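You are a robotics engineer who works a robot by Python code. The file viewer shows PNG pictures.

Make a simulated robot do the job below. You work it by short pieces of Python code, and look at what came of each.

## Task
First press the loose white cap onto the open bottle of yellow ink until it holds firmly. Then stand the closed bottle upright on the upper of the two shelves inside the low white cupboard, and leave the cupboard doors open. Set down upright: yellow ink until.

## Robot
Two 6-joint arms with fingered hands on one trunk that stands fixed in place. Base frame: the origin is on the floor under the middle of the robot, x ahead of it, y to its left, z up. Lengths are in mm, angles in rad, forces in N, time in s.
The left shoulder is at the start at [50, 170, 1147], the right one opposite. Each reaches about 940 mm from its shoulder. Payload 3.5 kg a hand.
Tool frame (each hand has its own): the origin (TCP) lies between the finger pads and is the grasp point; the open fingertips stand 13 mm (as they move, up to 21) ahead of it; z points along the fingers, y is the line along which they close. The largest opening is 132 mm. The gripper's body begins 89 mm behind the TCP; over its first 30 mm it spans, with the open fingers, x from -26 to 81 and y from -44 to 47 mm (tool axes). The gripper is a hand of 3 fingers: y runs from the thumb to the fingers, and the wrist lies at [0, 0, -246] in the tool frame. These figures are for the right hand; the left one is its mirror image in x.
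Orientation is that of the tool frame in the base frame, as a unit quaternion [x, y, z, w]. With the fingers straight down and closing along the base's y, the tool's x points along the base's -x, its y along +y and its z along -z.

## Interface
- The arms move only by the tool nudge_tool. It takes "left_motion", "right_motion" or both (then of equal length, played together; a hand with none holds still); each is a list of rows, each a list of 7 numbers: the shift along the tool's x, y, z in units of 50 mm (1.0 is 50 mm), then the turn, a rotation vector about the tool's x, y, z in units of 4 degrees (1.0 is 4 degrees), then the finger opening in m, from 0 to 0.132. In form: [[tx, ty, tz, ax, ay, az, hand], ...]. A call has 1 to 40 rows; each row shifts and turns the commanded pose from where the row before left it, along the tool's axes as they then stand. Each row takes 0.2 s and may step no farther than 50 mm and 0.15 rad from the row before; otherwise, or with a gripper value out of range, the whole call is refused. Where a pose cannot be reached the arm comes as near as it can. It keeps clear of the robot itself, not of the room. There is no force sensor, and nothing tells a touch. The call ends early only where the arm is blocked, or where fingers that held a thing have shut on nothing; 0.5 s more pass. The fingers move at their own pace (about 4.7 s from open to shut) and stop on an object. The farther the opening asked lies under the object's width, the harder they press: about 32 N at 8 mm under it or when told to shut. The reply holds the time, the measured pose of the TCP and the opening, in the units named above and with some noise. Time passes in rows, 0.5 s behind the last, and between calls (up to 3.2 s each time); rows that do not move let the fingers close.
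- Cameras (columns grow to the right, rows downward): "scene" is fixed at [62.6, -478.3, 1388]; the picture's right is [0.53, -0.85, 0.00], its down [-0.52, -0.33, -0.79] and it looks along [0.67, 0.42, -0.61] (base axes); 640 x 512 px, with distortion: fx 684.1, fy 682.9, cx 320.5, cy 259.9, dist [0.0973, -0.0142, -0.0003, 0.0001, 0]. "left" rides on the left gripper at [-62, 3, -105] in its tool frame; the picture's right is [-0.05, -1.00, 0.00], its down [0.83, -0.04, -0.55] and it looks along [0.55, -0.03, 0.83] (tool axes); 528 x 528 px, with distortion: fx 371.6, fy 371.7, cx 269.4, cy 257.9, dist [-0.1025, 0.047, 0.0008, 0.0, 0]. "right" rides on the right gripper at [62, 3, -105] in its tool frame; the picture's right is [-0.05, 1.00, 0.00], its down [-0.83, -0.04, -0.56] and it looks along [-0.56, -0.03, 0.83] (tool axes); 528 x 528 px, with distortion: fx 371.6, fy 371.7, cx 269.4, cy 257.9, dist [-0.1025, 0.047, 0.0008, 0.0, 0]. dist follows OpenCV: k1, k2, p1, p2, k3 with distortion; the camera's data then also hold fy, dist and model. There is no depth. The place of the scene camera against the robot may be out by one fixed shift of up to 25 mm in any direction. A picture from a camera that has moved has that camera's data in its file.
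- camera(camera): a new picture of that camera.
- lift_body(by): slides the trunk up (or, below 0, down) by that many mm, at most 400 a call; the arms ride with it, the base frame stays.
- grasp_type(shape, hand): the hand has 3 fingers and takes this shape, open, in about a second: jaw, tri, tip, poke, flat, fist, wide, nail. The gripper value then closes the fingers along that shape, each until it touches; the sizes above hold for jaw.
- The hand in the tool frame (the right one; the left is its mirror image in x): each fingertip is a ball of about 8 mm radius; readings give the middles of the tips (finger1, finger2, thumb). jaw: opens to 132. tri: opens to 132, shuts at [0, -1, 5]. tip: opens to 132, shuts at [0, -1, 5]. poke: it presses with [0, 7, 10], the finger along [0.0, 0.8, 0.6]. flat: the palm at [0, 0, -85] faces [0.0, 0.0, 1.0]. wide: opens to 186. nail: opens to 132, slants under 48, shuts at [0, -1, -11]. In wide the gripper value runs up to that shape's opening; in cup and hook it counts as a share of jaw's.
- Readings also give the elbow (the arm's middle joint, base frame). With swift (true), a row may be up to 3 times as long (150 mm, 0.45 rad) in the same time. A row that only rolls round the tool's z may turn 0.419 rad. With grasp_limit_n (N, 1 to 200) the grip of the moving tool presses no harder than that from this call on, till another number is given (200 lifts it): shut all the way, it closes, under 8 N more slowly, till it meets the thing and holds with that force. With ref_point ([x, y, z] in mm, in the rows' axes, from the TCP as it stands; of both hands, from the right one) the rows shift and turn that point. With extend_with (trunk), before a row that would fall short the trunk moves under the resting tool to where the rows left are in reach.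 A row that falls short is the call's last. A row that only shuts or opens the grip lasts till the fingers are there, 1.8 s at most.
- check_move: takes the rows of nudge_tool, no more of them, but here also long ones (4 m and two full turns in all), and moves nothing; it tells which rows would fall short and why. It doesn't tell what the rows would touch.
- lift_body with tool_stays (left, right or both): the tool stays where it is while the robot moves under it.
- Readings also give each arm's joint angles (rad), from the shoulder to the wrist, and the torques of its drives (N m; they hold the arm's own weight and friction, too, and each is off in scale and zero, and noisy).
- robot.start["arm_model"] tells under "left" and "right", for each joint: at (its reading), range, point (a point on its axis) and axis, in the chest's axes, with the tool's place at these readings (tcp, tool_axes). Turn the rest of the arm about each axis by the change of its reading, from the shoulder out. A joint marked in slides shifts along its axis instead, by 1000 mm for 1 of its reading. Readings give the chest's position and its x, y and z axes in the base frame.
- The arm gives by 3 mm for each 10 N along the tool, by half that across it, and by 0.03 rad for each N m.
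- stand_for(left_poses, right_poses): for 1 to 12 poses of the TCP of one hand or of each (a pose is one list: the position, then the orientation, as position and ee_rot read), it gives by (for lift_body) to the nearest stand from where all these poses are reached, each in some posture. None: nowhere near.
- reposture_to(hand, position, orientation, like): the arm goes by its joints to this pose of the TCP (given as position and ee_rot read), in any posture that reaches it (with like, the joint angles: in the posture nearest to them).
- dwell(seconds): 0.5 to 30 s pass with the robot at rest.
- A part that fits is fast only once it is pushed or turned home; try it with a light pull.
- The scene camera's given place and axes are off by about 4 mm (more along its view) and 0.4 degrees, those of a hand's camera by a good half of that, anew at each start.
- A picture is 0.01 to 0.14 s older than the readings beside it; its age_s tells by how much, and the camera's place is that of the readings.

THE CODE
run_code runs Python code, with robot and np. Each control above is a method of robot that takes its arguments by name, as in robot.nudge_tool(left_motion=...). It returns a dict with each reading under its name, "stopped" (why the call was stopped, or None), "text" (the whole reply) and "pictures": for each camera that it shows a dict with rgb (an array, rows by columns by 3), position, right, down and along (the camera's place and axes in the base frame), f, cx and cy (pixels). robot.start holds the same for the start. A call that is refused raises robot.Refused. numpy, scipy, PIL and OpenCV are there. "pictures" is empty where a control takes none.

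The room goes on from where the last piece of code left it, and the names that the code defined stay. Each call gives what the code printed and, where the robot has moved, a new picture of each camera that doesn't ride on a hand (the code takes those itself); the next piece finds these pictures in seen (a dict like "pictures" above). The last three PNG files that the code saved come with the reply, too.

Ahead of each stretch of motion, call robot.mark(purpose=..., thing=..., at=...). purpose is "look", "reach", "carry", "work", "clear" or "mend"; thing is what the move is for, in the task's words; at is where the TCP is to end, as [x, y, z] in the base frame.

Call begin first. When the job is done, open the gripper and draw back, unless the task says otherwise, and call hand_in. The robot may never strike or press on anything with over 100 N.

Request:
begin()

```text
The code runs in /workdir/runs/start0.
clock: 0.0
left_position: [531.1, 83.2, 1089.2]
left_ee_rot: [0.0, 1.0, 0.0, -0.001]
left_width: 131.8
left_shape: jaw
left_fingertips: [[-11.7, 74.6, 4.5], [11.3, 74.5, 4.9], [0.3, -74.8, 3.6]]
left_joint angles: [-0.178, 1.946, 0.0, 0.103, 0.0, -1.946, 1.749]
left_joint torques: [-0.04, 12.04, 1.31, 10.05, 0.0, 0.16, 0.09]
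left_elbow: [436.9, 99.7, 1303.1]
right_position: [570.0, -353.5, 1033.0]
right_ee_rot: [0.0, 1.0, 0.0, -0.001]
right_width: 131.9
right_shape: jaw
right_fingertips: [[11.8, 74.6, 4.5], [-11.7, 73.4, 5.8], [-0.5, -75.1, 4.1]]
right_joint angles: [0.339, 1.812, 0.0, 0.147, 0.0, -1.812, -1.909]
right_joint torques: [0.86, 15.63, 0.87, 7.63, 0.32, -0.14, 0.07]
right_elbow: [475.0, -323.2, 1260.0]
trunk travel left (down, up): [-632.0, 78.0]
chest position: [2.3, 0.2, 1145.6]
chest axes: [[1.0, -0.0004, -0.0009], [0.0004, 1.0, 0.0003], [0.0009, -0.0003, 1.0]]
at 0 s; pictures: scene
```

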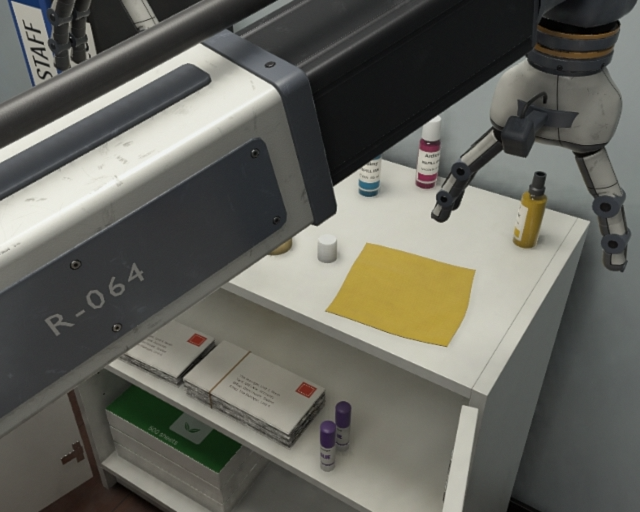

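```python
from PIL import Image
import json
print(robot.start.keys())
print(json.dumps(robot.start["arm_model"],default=lambda o: np.asarray(o).tolist()))
P={}
for c in ['scene','left','right']:
    r=robot.camera(camera=c)
    p=r['pictures'][c]; P[c]=p
    print(c,{k:v for k,v in p.items() if k!='rgb'})
    im=Image.fromarray(p['rgb']); im=im.resize((im.width*2,im.height*2),Image.LANCZOS); im.save(c+'.png')
print(r['text'])
```

```text
dict_keys(['stopped', 'text', 'clock', 'left_position', 'left_ee_rot', 'left_width', 'left_shape', 'left_fingertips', 'left_joint angles', 'left_joint torques', 'left_elbow', 'right_position', 'right_ee_rot', 'right_width', 'right_shape', 'right_fingertips', 'right_joint angles', 'right_joint torques', 'right_elbow', 'trunk travel left (down, up)', 'chest position', 'chest axes', 'pictures', 'arm_model'])
{"left": {"at": [-0.1789, 1.94639, 0.0, 0.10367, 0.0, -1.94639, 1.74917], "range": [[-1.8675, 1.8675], [0.66323, 2.40855], [0.0, 0.0], [0.0, 0.27925], [-2.86234, 2.86234], [-2.00713, 2.00713], [-3.00197, 3.00197]], "point": [[49.1, 170.3, -129.3], [48.9, 170.4, 0.7], [323.5, 120.8, 111.0], [436.7, 100.3, 156.5], [436.7, 100.3, 156.5], [528.2, 83.8, 193.3], [528.2, 83.8, 128.3]], "axis": [[-0.0009, 0.0003, 1.0], [-0.1779, -0.9841, 0.0002], [0.0, 0.0, 0.0], [0.9151, -0.1654, 0.3677], [-0.9151, 0.1654, -0.3677], [-0.1779, -0.9841, 0.0001], [-0.0009, 0.0003, 1.0]], "slides": [false, false, false, true, false, false, false], "tcp": [528.4, 83.7, -53.1], "tool_axes": [[-1.0, 0.0004, -0.0009], [0.0004, 1.0, -0.0003], [0.0009, -0.0003, -1.0]]}, "right": {"at": [0.33912, 1.81235, 0.0, 0.14626, 0.0, -1.81235, -1.90939], "range": [[-1.8675, 1.8675], [0.66323, 2.40855], [0.0, 0.0], [0.0, 0.27925], [-2.86234, 2.86234], [-2.00713, 2.00713], [-3.00197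, 3.00197]], "point": [[49.1, -169.7, -129.1], [48.9, -169.6, 0.9], [323.6, -266.5, 72.9], [475.8, -320.2, 112.9], [475.8, -320.2, 112.9], [567.4, -352.5, 136.9], [567.4, -352.5, 71.9]], "axis": [[0.0009, -0.0003, -1.0], [-0.3326, -0.9431, 0.0], [0.0, 0.0, 0.0], [0.9155, -0.3229, 0.2402], [0.9155, -0.3229, 0.2402], [-0.3326, -0.9431, 0.0], [0.001, -0.0004, -1.0]], "slides": [false, false, false, true, false, false, false], "tcp": [567.6, -352.6, -109.5], "tool_axes": [[-1.0, 0.0005, -0.001], [0.0005, 1.0, -0.0004], [0.001, -0.0004, -1.0]]}}
scene {'position': array([  62.6, -478.3, 1388. ]), 'right': array([ 0.531 , -0.8473,  0.    ]), 'down': array([-0.5188, -0.3251, -0.7907]), 'along': array([ 0.67  ,  0.4199, -0.6123]), 'f': 684.1, 'cx': 320.5, 'cy': 259.9, 'fy': 682.9, 'dist': array([ 0.0973, -0.0142, -0.0003,  0.0001,  0.    ]), 'model': 'radial', 'age_s': 0.051}
left {'position': array([ 592.2,   86.7, 1196.5]), 'right': array([ 5.090e-02, -9.987e-01, -8.000e-04]), 'down': array([-0.8301, -0.0427,  0.5559]), 'along': array([-0.5553, -0.0277, -0.8312]), 'f': 371.6, 'cx': 269.4, 'cy': 257.9, 'fy': 371.7, 'dist': array([-0.1025,  0.047 ,  0.0008,  0.    ,  0.    ]), 'model': 'radial', 'age_s': 0.027}
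right {'position': array([ 508.2, -350.5, 1137.8]), 'right': array([ 5.220e-02,  9.986e-01, -9.000e-04]), 'down': array([ 0.831 , -0.043 ,  0.5547]), 'along': array([ 0.554 , -0.0297, -0.832 ]), 'f': 371.6, 'cx': 269.4, 'cy': 257.9, 'fy': 371.7, 'dist': array([-0.1025,  0.047 ,  0.0008,  0.    ,  0.    ]), 'model': 'radial', 'age_s': 0.048}
taken
at 0 s; pictures: scene.png, left.png, right.png
```

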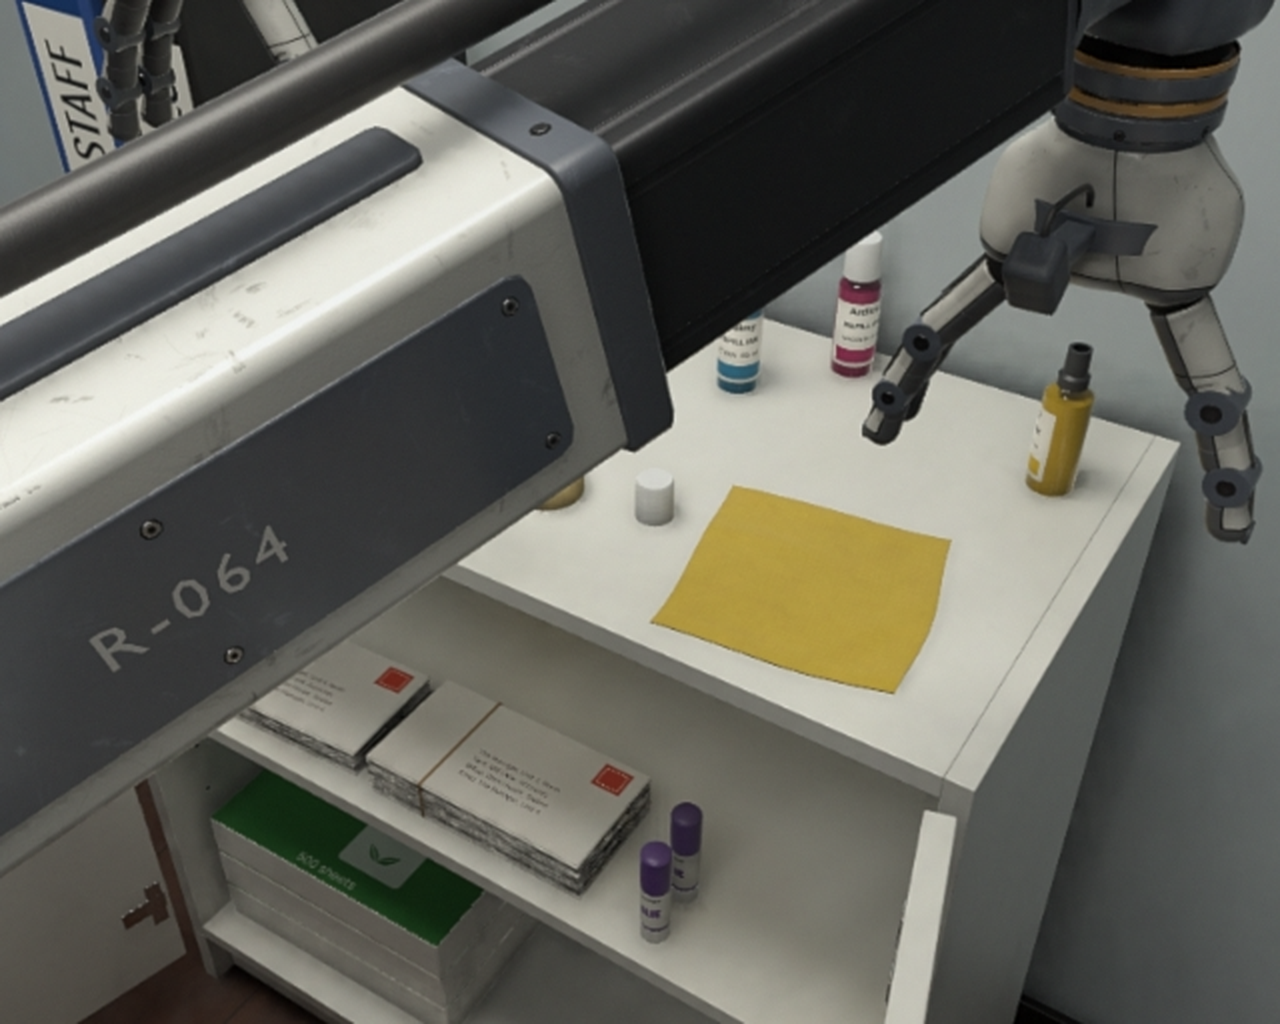

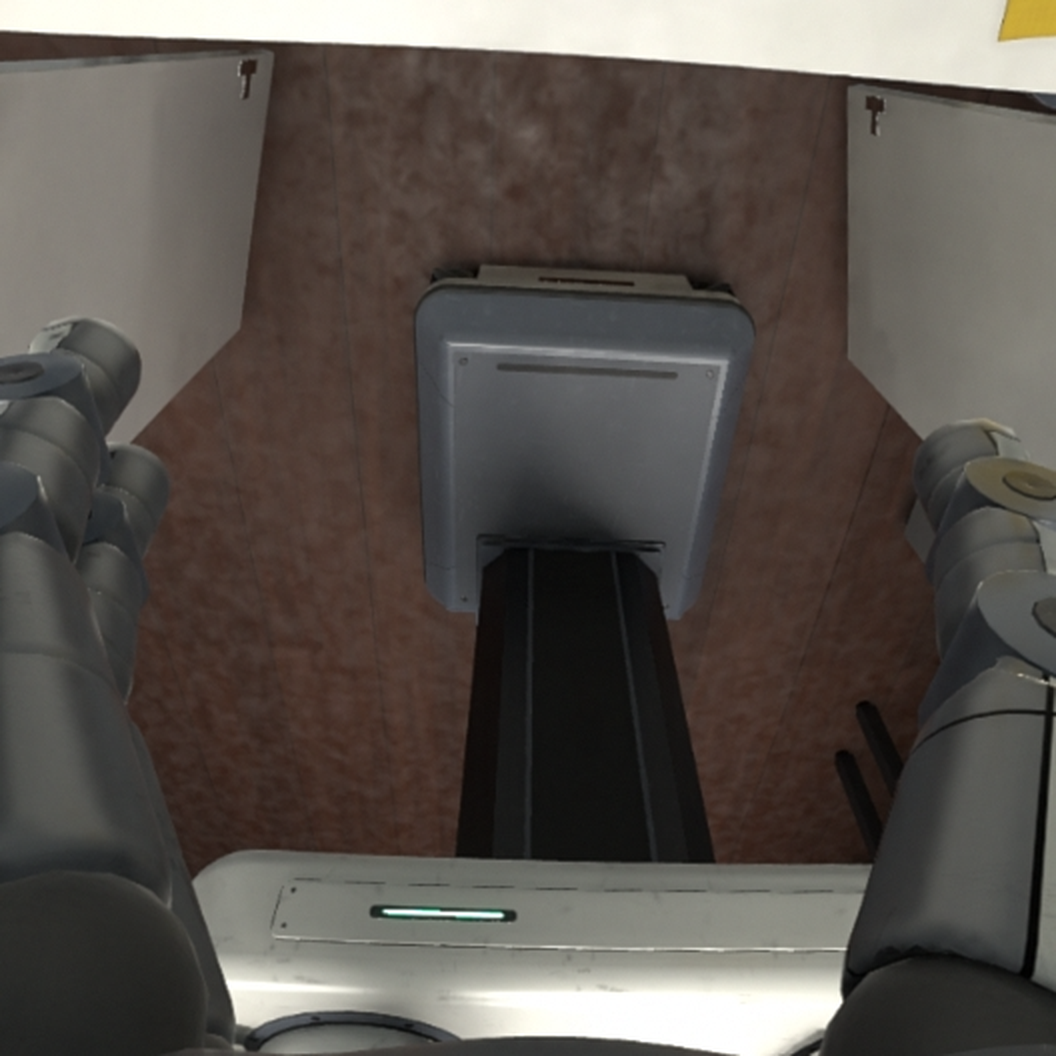

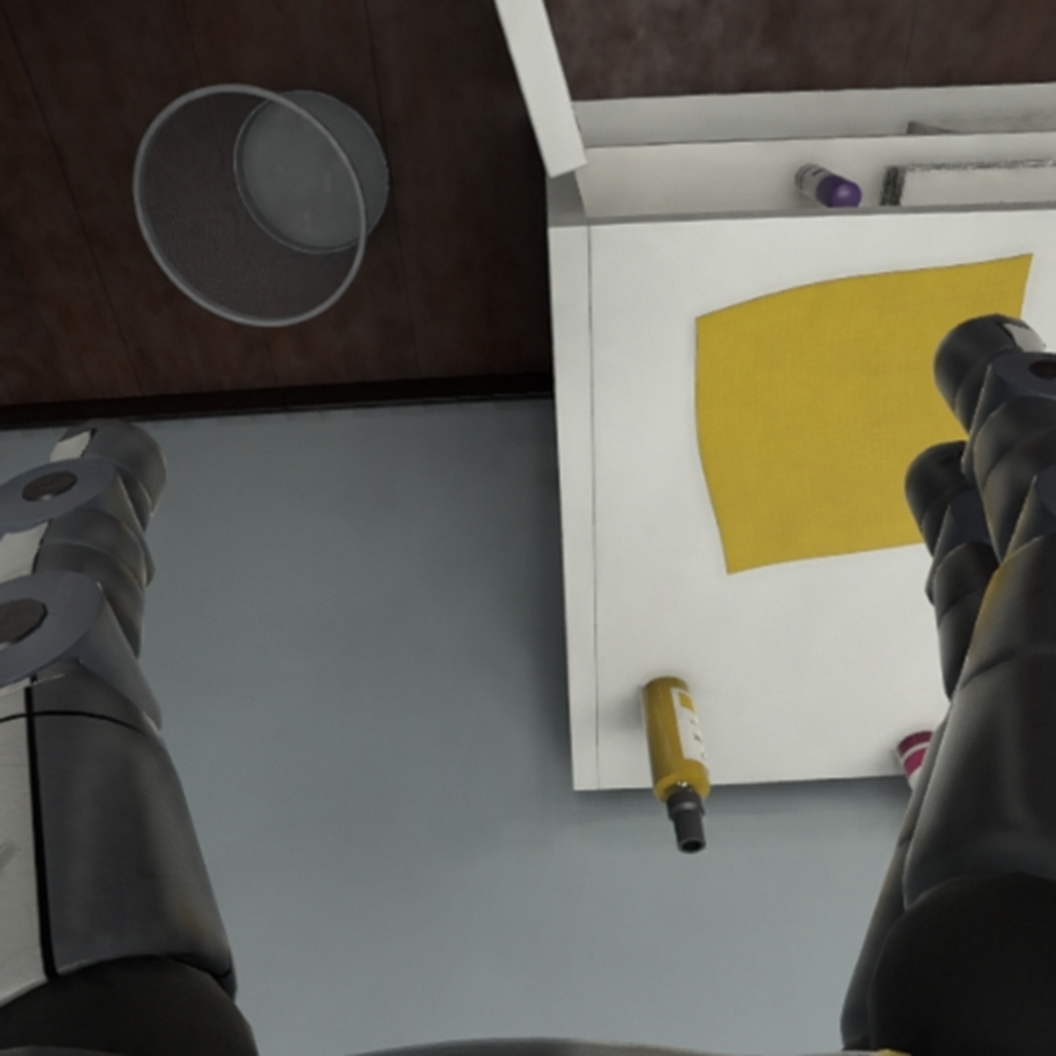

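```python
import cv2
from scipy.spatial.transform import Rotation as Rot
def K(p): return np.array([[p['f'],0,p['cx']],[0,p.get('fy',p['f']),p['cy']],[0,0,1.]])
def Rc(p):
    M=np.stack([p['right'],p['down'],p['along']],1).astype(float)
    u,s,vt=np.linalg.svd(M); return u@vt
def ray(p,uv):
    n=cv2.undistortPoints(np.array([[uv]],float),K(p),np.array(p['dist'],float))[0,0]
    d=Rc(p)@np.array([n[0],n[1],1]); return np.array(p['position'],float),d/np.linalg.norm(d)
def proj(p,X):
    X=np.atleast_2d(np.array(X,float)); Xc=(X-p['position'])@Rc(p)
    return cv2.projectPoints(Xc,np.zeros(3),np.zeros(3),K(p),np.array(p['dist'],float))[0][:,0]
def tri(*obs):
    A=np.zeros((3,3));b=np.zeros(3);rs=[ray(p,uv) for p,uv in obs]
    for o,d in rs:
        M=np.eye(3)-np.outer(d,d);A+=M;b+=M@o
    X=np.linalg.solve(A,b)
    return X.round(1),[round(float(np.linalg.norm(np.cross(X-o,d))),1) for o,d in rs]
def onz(p,uv,z):
    o,d=ray(p,uv); return (o+d*(z-o[2])/d[2]).round(1)
def onax(p,uv,ax,v):
    o,d=ray(p,uv); return (o+d*(v-o[ax])/d[ax]).round(1)
def crop(p,box,s,name,pts=None):
    im=Image.fromarray(p['rgb']).crop(box); im=im.resize((im.width*s,im.height*s),Image.BICUBIC)
    from PIL import ImageDraw
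    d=ImageDraw.Draw(im)
    if pts is not None:
        for u,v in pts:
            x=(u+.5-box[0])*s;y=(v+.5-box[1])*s; d.ellipse([x-1.5,y-1.5,x+1.5,y+1.5],fill=(255,0,0))
    im.save(name)
S,R_,L=P['scene'],P['right'],P['left']
h=lambda u,v:(u/2-.5,v/2-.5)
pairs={'top front right':((975,790),(549,227)),'top back right':((1180,443),(574,790)),
'cloth FR':((894,692),(697,317)),'cloth BR':((951,540),(728,574)),'cloth FL':((651,622),(1032,254)),
'nozzle top':((1080,347),(692,846)),'glue top':((656,850),(846,193)),'door top corner':((955,818),(552,176))}
for k,(a,b) in pairs.items(): print(k,tri((S,h(*a)),(R_,h(*b))))
print(tri((S,h(651,622)),(L,h(998,41))))
crop(S,(490,160,570,260),10,'a.png'); crop(R_,(300,325,380,435),9,'b.png'); crop(S,(295,220,365,280),12,'c.png')
```

```text
top front right (array([ 579.2, -357.8,  816.8]), [7.6, 7.6])
top back right (array([1028.1, -355.3,  772.3]), [9.8, 9.8])
cloth FR (array([ 615.9, -295.3,  827.9]), [6.5, 6.5])
cloth BR (array([ 741.3, -276. ,  847.1]), [7.0, 7.0])
cloth FL (array([ 591. , -152.1,  831.2]), [1.9, 1.9])
nozzle top (array([ 910.8, -289.7,  897.9]), [10.2, 10.2])
glue top (array([ 609.7, -144.5,  592.6]), [2.9, 2.9])
door top corner (array([ 559.5, -355.4,  812.3]), [7.3, 7.3])
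(array([ 611.4, -132.9,  799.6]), [7.8, 7.8])
at 0 s; pictures: a.png, b.png, c.png
```

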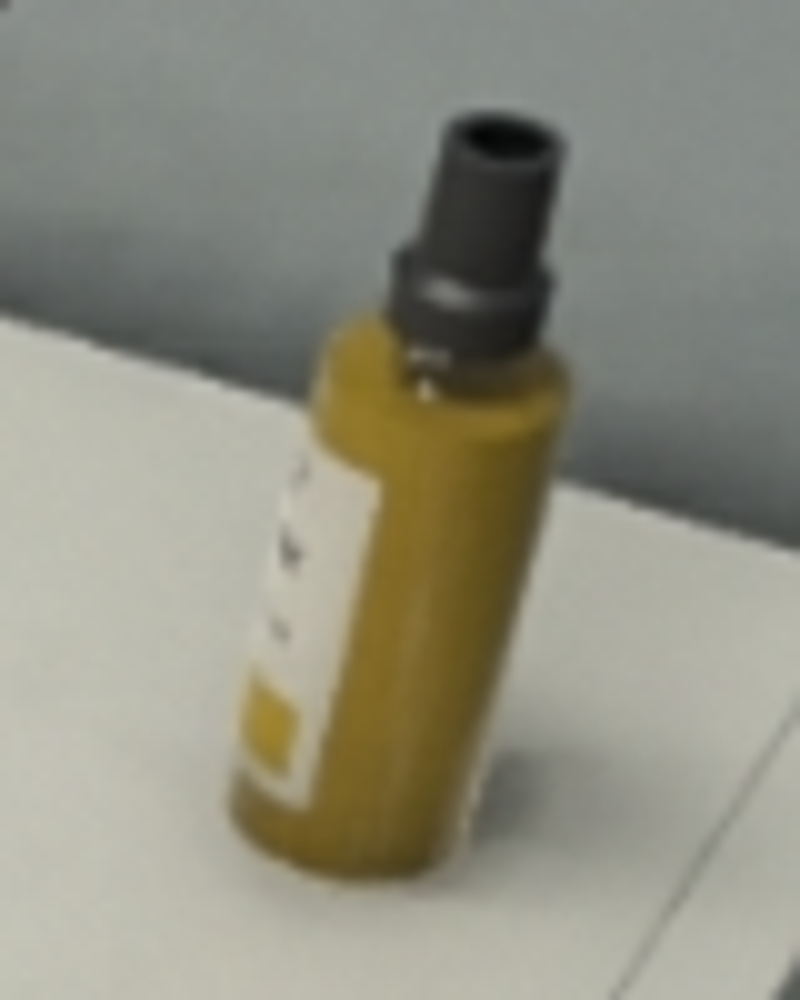

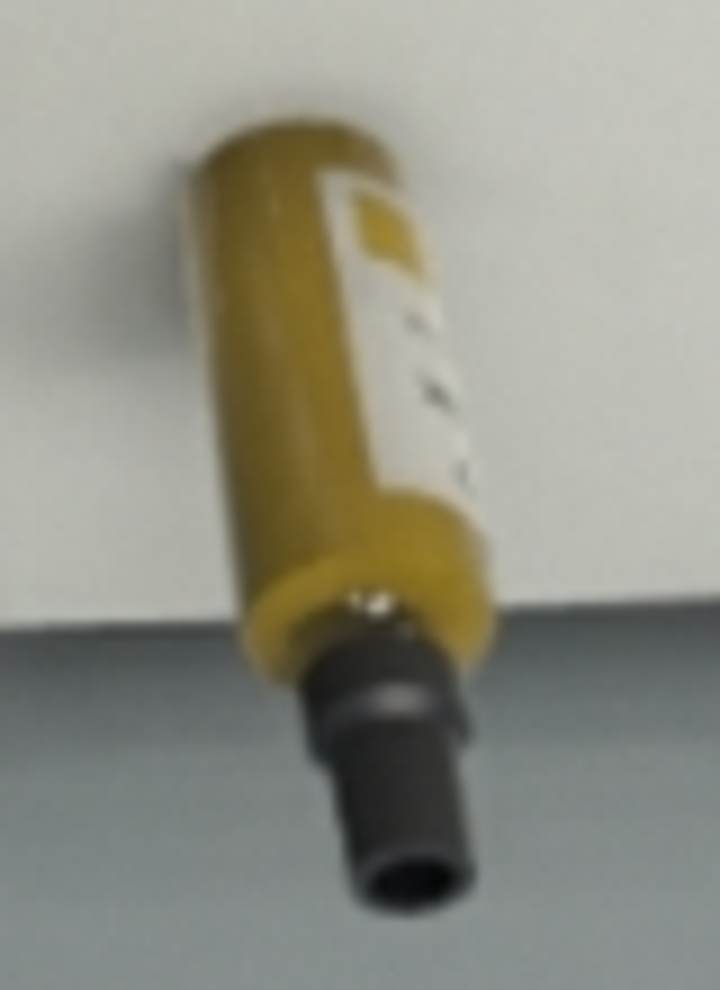

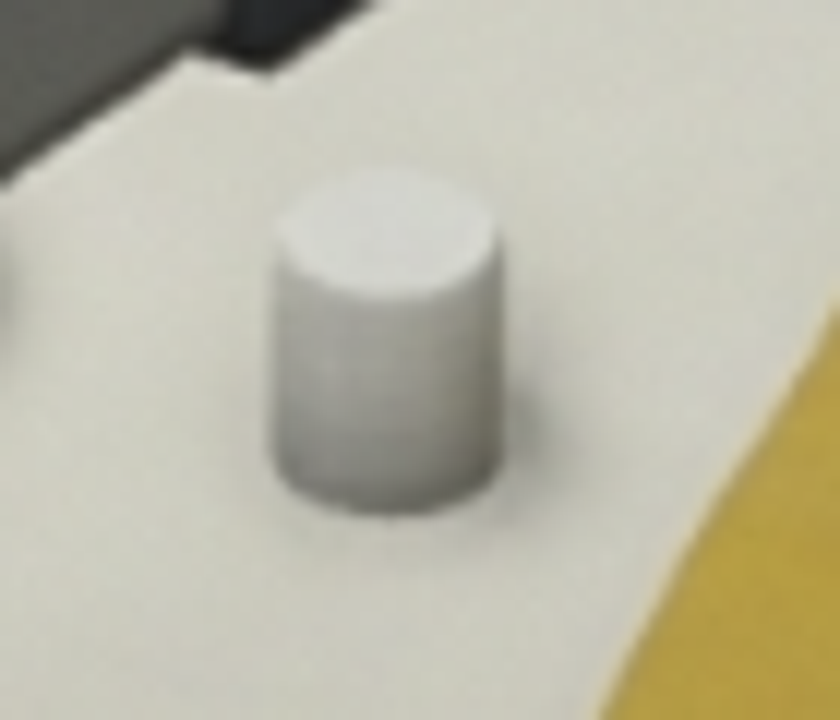

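```python
st=robot.start
def pose(r,hn): return np.array(r[hn+'_position'],float),Rot.from_quat(r[hn+'_ee_rot']).as_matrix()
p0,R0=pose(st,'right')
tips=p0+np.array(st['right_fingertips'])@R0.T
print(tips,proj(S,tips))
crop(S,(420,150,490,235),10,'a.png',proj(S,tips)); crop(S,(580,190,640,280),10,'b.png',proj(S,tips))
crop(R_,(0,130,528,330),3,'c.png',proj(R_,tips))
```

```text
[[ 558.19102361 -278.9        1028.52360898]
 [ 581.68837661 -280.1        1027.17661162]
 [ 570.49179901 -428.6        1028.8990082 ]] [[422.12531006 219.29106511]
 [433.90022543 208.97944289]
 [592.42879008 264.97372887]]
at 0 s; pictures: a.png, b.png, c.png
```

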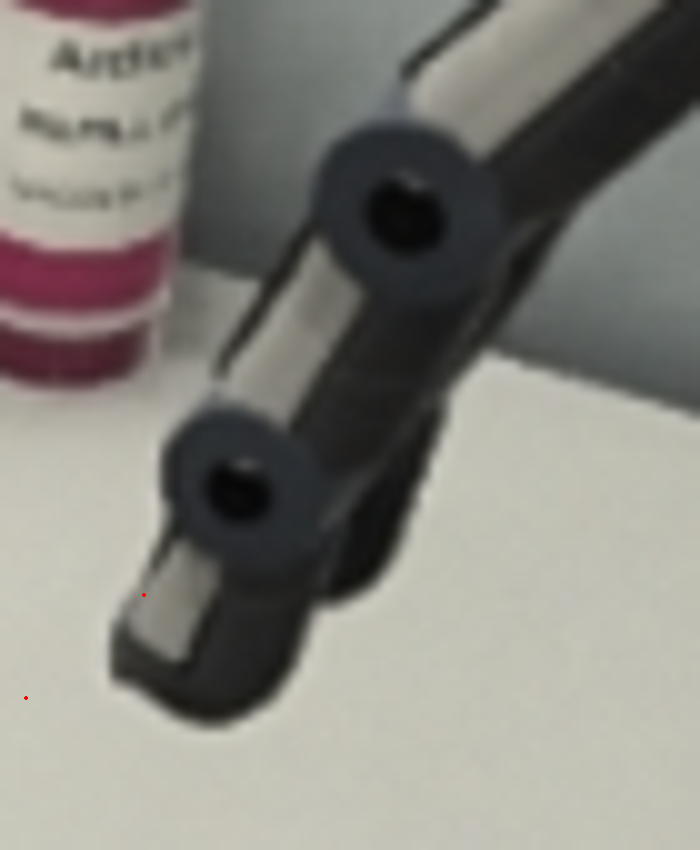

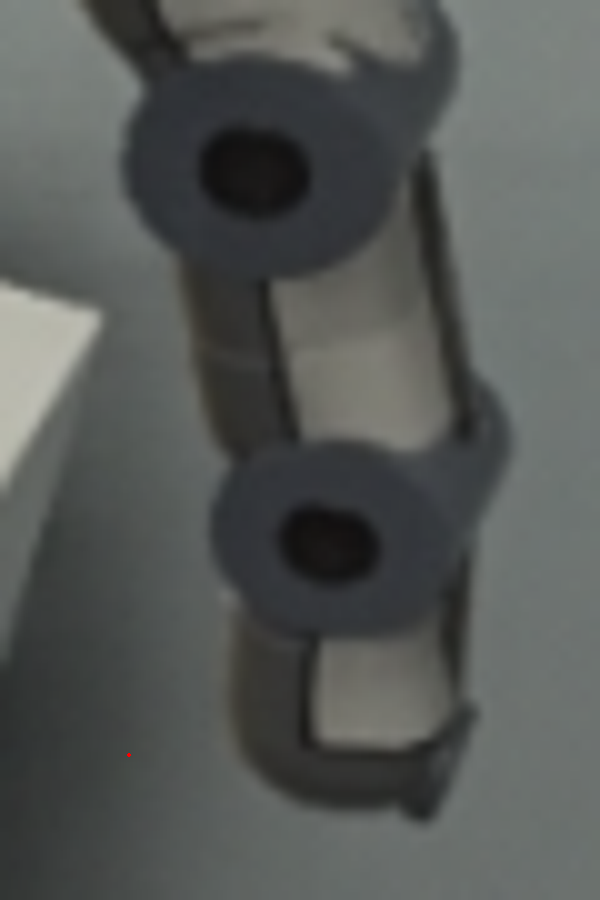

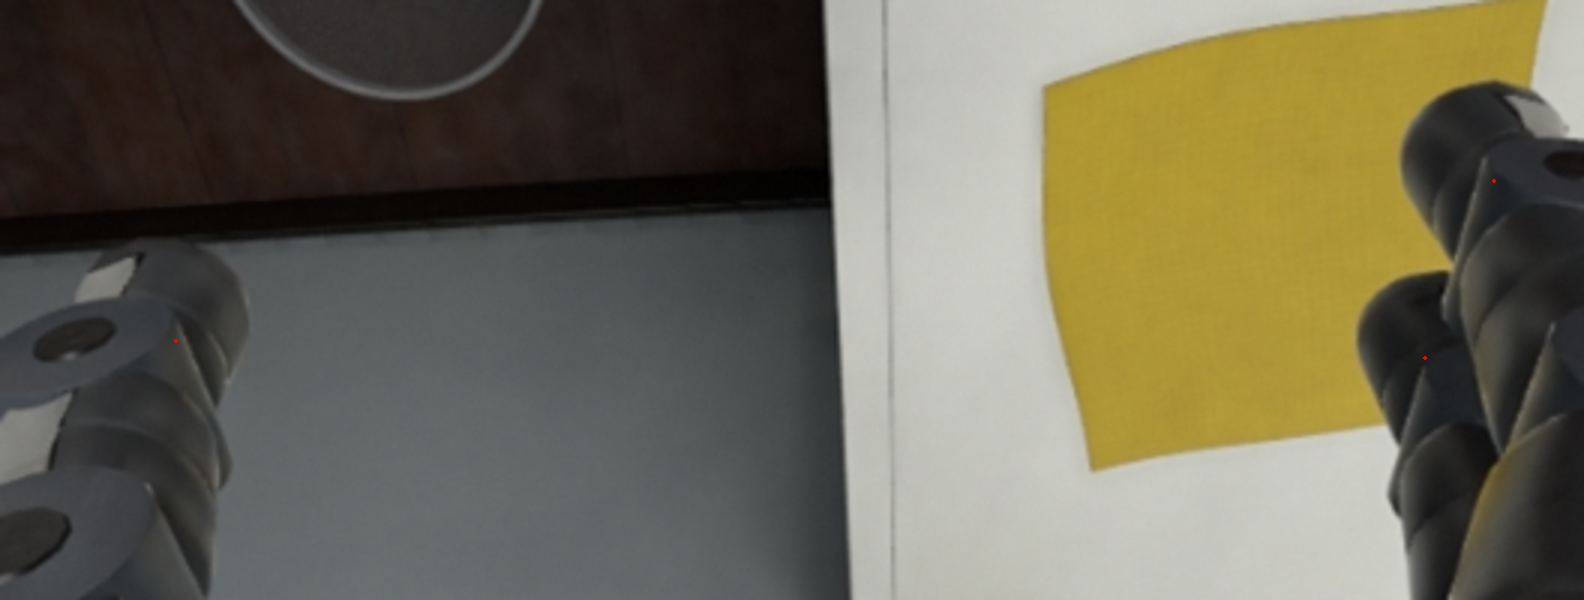

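```python
def avg(c,n=6):
    ps=[robot.camera(camera=c)['pictures'][c] for i in range(n)]
    p=dict(ps[-1]); p['rgb']=np.clip(np.mean([q['rgb'] for q in ps],0)+.5,0,255).astype(np.uint8)
    for k in ['position','right','down','along']: p[k]=np.mean([q[k] for q in ps],0)
    return p
S=avg('scene');R_=avg('right');L=avg('left')
print(R_['position'],L['position'])
crop(S,(280,200,600,512),4,'a.png'); crop(R_,(240,20,528,180),5,'b.png'); crop(S,(40,290,360,512),4,'c.png')
```

```text
[ 508.2 -350.5 1137.8] [ 592.2   86.7 1196.5]
at 0 s; pictures: a.png, b.png, c.png
```

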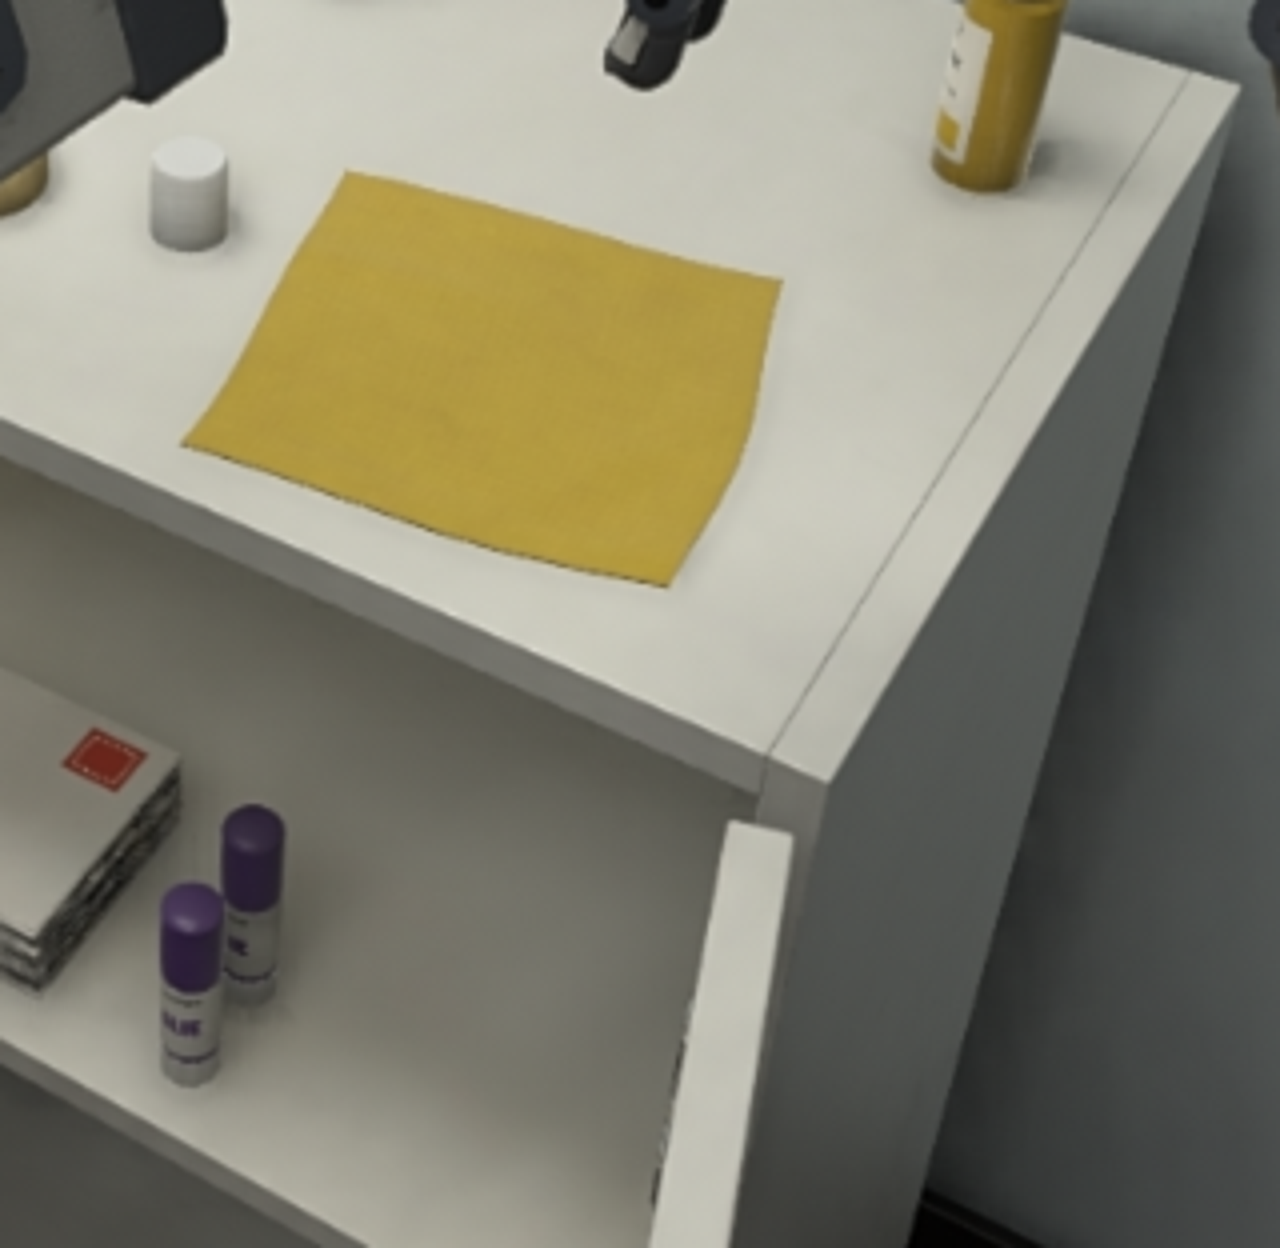

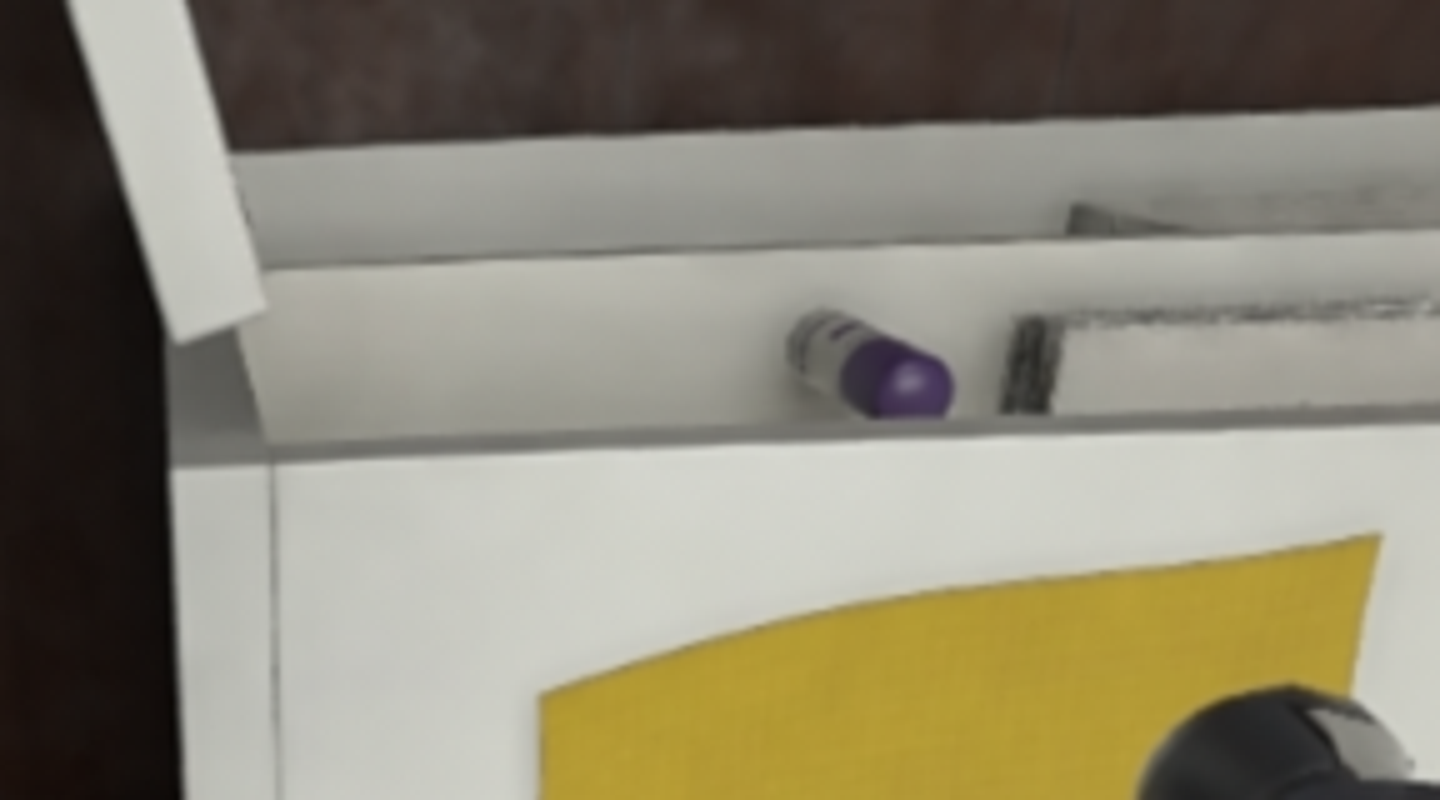

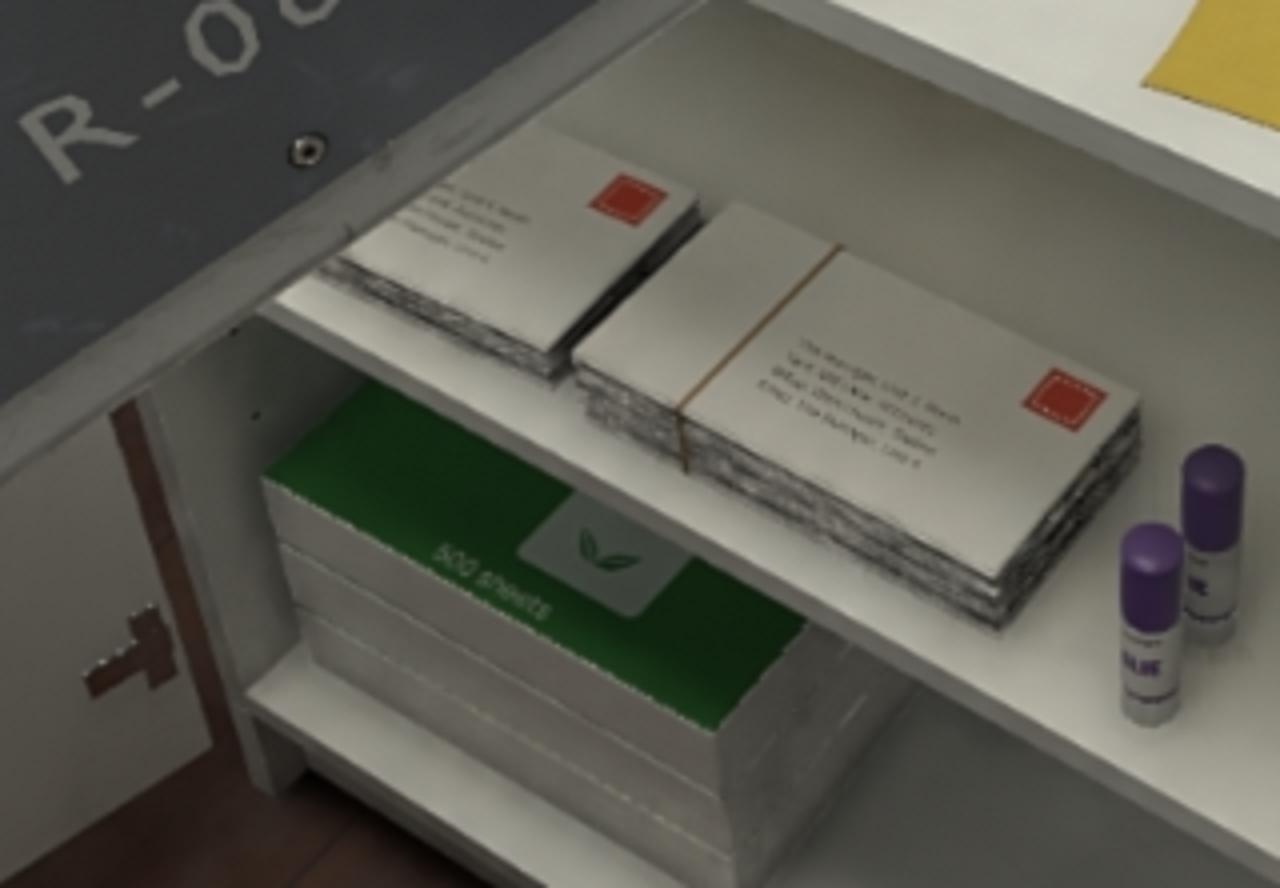

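```python
from scipy.optimize import least_squares
def cp(box,s): return lambda u,v:(box[0]+u/s-.5,box[1]+v/s-.5)
sa=cp((280,200),4); rb=cp((240,20),5); sc=cp((40,290),4)
def adj(p,x):
    q=dict(p); M=Rot.from_rotvec(x[3:6]).as_matrix()@Rc(p)
    q['position']=p['position']+x[:3]; q['right'],q['down'],q['along']=M.T; return q
def adjc(p,x):  # offsets in camera axes
    q=dict(p); M0=Rc(p); M=M0@Rot.from_rotvec(x[3:6]).as_matrix()
    q['position']=p['position']+M0@x[:3]; q['right'],q['down'],q['along']=M.T; return q
obs={'FR':{'S':sa(829,783),'R':rb(169,468)},'FRi':{'S':sa(768,755),'R':rb(271,463)},
'BR':{'S':sa(1240,86),'R':h(574,790)},'BRi':{'S':sa(1190,72),'R':h(597,790)},
'cFR':{'S':sa(668,585),'R':rb(540,695)},'cFL':{'S':sa(181,443),'R':rb(1382,534),'L':h(998,41)},'cBR':{'S':sa(782,281),'R':(1092/3-.5,130+471/3-.5)},
'noz':{'S':(490+50.5-.5,160+14.2-.5),'R':(300+413/9-.5,325+880/9-.5)},
'd1':{'S':sa(792,835),'R':rb(176,345)},'d2':{'S':sa(729,821),'R':rb(268,308)},
'glue':{'S':sa(192,912),'R':rb(914,386)},'env':{'S':sc(995,578),'R':rb(1064,324)}}
names=list(obs); cams={'S':S,'R':R_,'L':L}
X0=np.array([tri(*[(cams[c],uv) for c,uv in obs[n].items()])[0] for n in names])
tipuv=np.array([(440.5,213),(452,201.5),(614,260)])
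def res(x):
    cs={'S':adj(S,x[:6]),'R':adjc(R_,x[6:12]),'L':adjc(L,x[12:18])}; X=x[18:].reshape(-1,3); r=[]
    for n,Xi in zip(names,X):
        for c,uv in obs[n].items(): r+=list((proj(cs[c],Xi)[0]-uv)/0.5)
    r+=list(((proj(cs['S'],tips)-tipuv)/1.5).ravel())
    r+=list(x[:3]/15)+list(x[3:6]/.006)+list(x[6:9]/2)+list(x[9:12]/.004)+list(x[12:15]/2)+list(x[15:18]/.004)
    z=X[:4,2].mean(); r+=list((X[:4,2]-z)/.2)+list((X[4:7,2]-z-1.5)/.7)
    return np.array(r)
sol=least_squares(res,np.r_[np.zeros(18),X0.ravel()],x_scale='jac')
x=sol.x; print(sol.cost,x[:18].round(4)); 
cov=np.linalg.inv(sol.jac.T@sol.jac); sd=np.sqrt(np.diag(cov))
for n,Xi,s in zip(names,x[18:].reshape(-1,3),sd[18:].reshape(-1,3)): print(n,Xi.round(1),s.round(1))
xS,xR,xL=x[:6].copy(),x[6:12].copy(),x[12:18].copy()
S1,R1,L1=adj(S,xS),adjc(R_,xR),adjc(L,xL)
zt=x[18:].reshape(-1,3)[:4,2].mean()
print('cap base',onz(S1,(295+388/12-.5,220+450/12-.5),zt),'bottle base',onz(S1,(490+34.5-.5,160+81.5-.5),zt))
print('cyan',onz(S1,h(738,380),zt),'mag',onz(S1,h(852,365),zt),'brass',onz(S1,h(553,490),zt))
print('front edge',onz(S1,sa(0,415),zt),onz(R1,rb(1440,423),zt),onz(L1,h(0,31),zt),onz(L1,h(1056,92),zt))
```

```text
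3.749132121703425 [-7.21150e+00  1.15725e+01 -6.29150e+00 -3.50000e-03  6.00000e-04
  6.10000e-03  9.61100e-01  1.63270e+00  3.22300e-01 -1.70000e-03
 -6.00000e-04  2.90000e-03 -1.35200e-01  1.07200e+00  8.10400e-01
 -2.10000e-03 -9.00000e-04  8.00000e-04]
FR [ 583.4 -350.1  797.6] [1.7 1.1 2.2]
FRi [ 583.6 -332.1  797.6] [1.7 1.1 2.2]
BR [ 983.3 -350.3  797.6] [4.4 1.8 2.2]
BRi [ 983.6 -332.7  797.6] [4.4 1.8 2.2]
cFR [ 628.1 -282.3  799.2] [1.8 1.1 2.3]
cFL [ 603.1 -126.9  799.1] [1.7 1.7 2.2]
cBR [ 782.6 -254.6  799.1] [2.7 1.4 2.3]
noz [ 882.3 -287.4  909.3] [16.2  3.3  9.5]
d1 [ 563.3 -347.8  794.4] [1.7 1.1 2.5]
d2 [ 558.  -331.8  795. ] [1.7 1.1 2.5]
glue [ 623.5 -120.9  542.7] [2.5 2.4 5.2]
env [615.4 -52.7 489.1] [2.6 3.  5.8]
cap base [700.2 -69.4 797.6] bottle base [ 883.9 -287.1  797.6]
cyan [886.3 -31.7 797.6] mag [955.8 -98.5 797.6] brass [685.8   7.4 797.6]
front edge [584.8 -69.9 797.6] [ 583.9 -121.1  797.6] [584.2 339.7 797.6] [ 584.6 -164.4  797.6]
at 0 s; pictures: none, as the robot has not moved
```

```python
def line_xz(ob):
    A=[];b=[]
    for p,uv in ob:
        o,d=ray(p,uv); n=np.array([d[2],-d[0]]);n/=np.linalg.norm(n); A.append(n);b.append(n@o[[0,2]])
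    s=np.linalg.lstsq(np.array(A),np.array(b),rcond=None); return s[0].round(1),(np.array(A)@s[0]-b).round(1)
print('shelf edge',line_xz([(S1,sa(0,1037)),(S1,sa(365,1245)),(S1,sc(275,298)),(R1,rb(268,271)),(R1,rb(1440,229))]))
print('bottom edge',line_xz([(S1,sc(246,692)),(S1,sc(545,886)),(R1,rb(235,154)),(R1,rb(1440,105))]))
print('under top',onax(S1,sa(758,795),0,584),'left inner',onax(S1,sc(246,692),0,584))
print('cloth BL',onz(S1,sa(347,171),799),onz(S1,sa(285,270),799),onz(S1,sa(228,380),799))
print('door',onz(R1,h(545,0),795),onz(R1,h(497,0),795),onz(S1,sa(650,1245),795))
print('doors bottom',onz(L1,h(272,52),60),onz(L1,h(240,328),60),onz(L1,h(849,87),60),onz(L1,h(847,357),60))
print('glue bases',tri((S1,sa(189,1063)),(R1,rb(820,345))))
print('brass line',proj(S1,[[686,7,z] for z in (800,900,1000,1050,1100,1200)]).round())
crop(S,(0,0,460,290),3,'a.png',proj(S1,[[686,7,z] for z in (800,900,1000,1050,1100,1200)]))
crop(S,(340,100,460,210),9,'b.png')
```

```text
shelf edge (array([595.3, 445.8]), array([-0.2, -1. ,  1.1, -0.2,  0.2]))
bottom edge (array([581.9,  96.9]), array([ 0.9, -0.9,  0.2, -0.2]))
under top [ 584.  -331.5  780.1] left inner [584.  434.5  94.1]
cloth BL [758.5 -99.6 799. ] [ 697.2 -109.8  799. ] [ 637.5 -123.4  799. ]
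door [ 496.7 -346.8  795. ] [ 495.7 -365.5  795. ] [ 429.6 -366.   795. ]
doors bottom [559.3 445.4  60. ] [168.6 548.5  60. ] [ 557.7 -337.4   60. ] [ 168.9 -437.2   60. ]
glue bases (array([ 627.6, -118.2,  442.6]), [0.2, 0.2])
brass line [[276. 243.]
 [273. 183.]
 [270. 114.]
 [268.  75.]
 [266.  33.]
 [261. -64.]]
at 0 s; pictures: a.png, b.png
```

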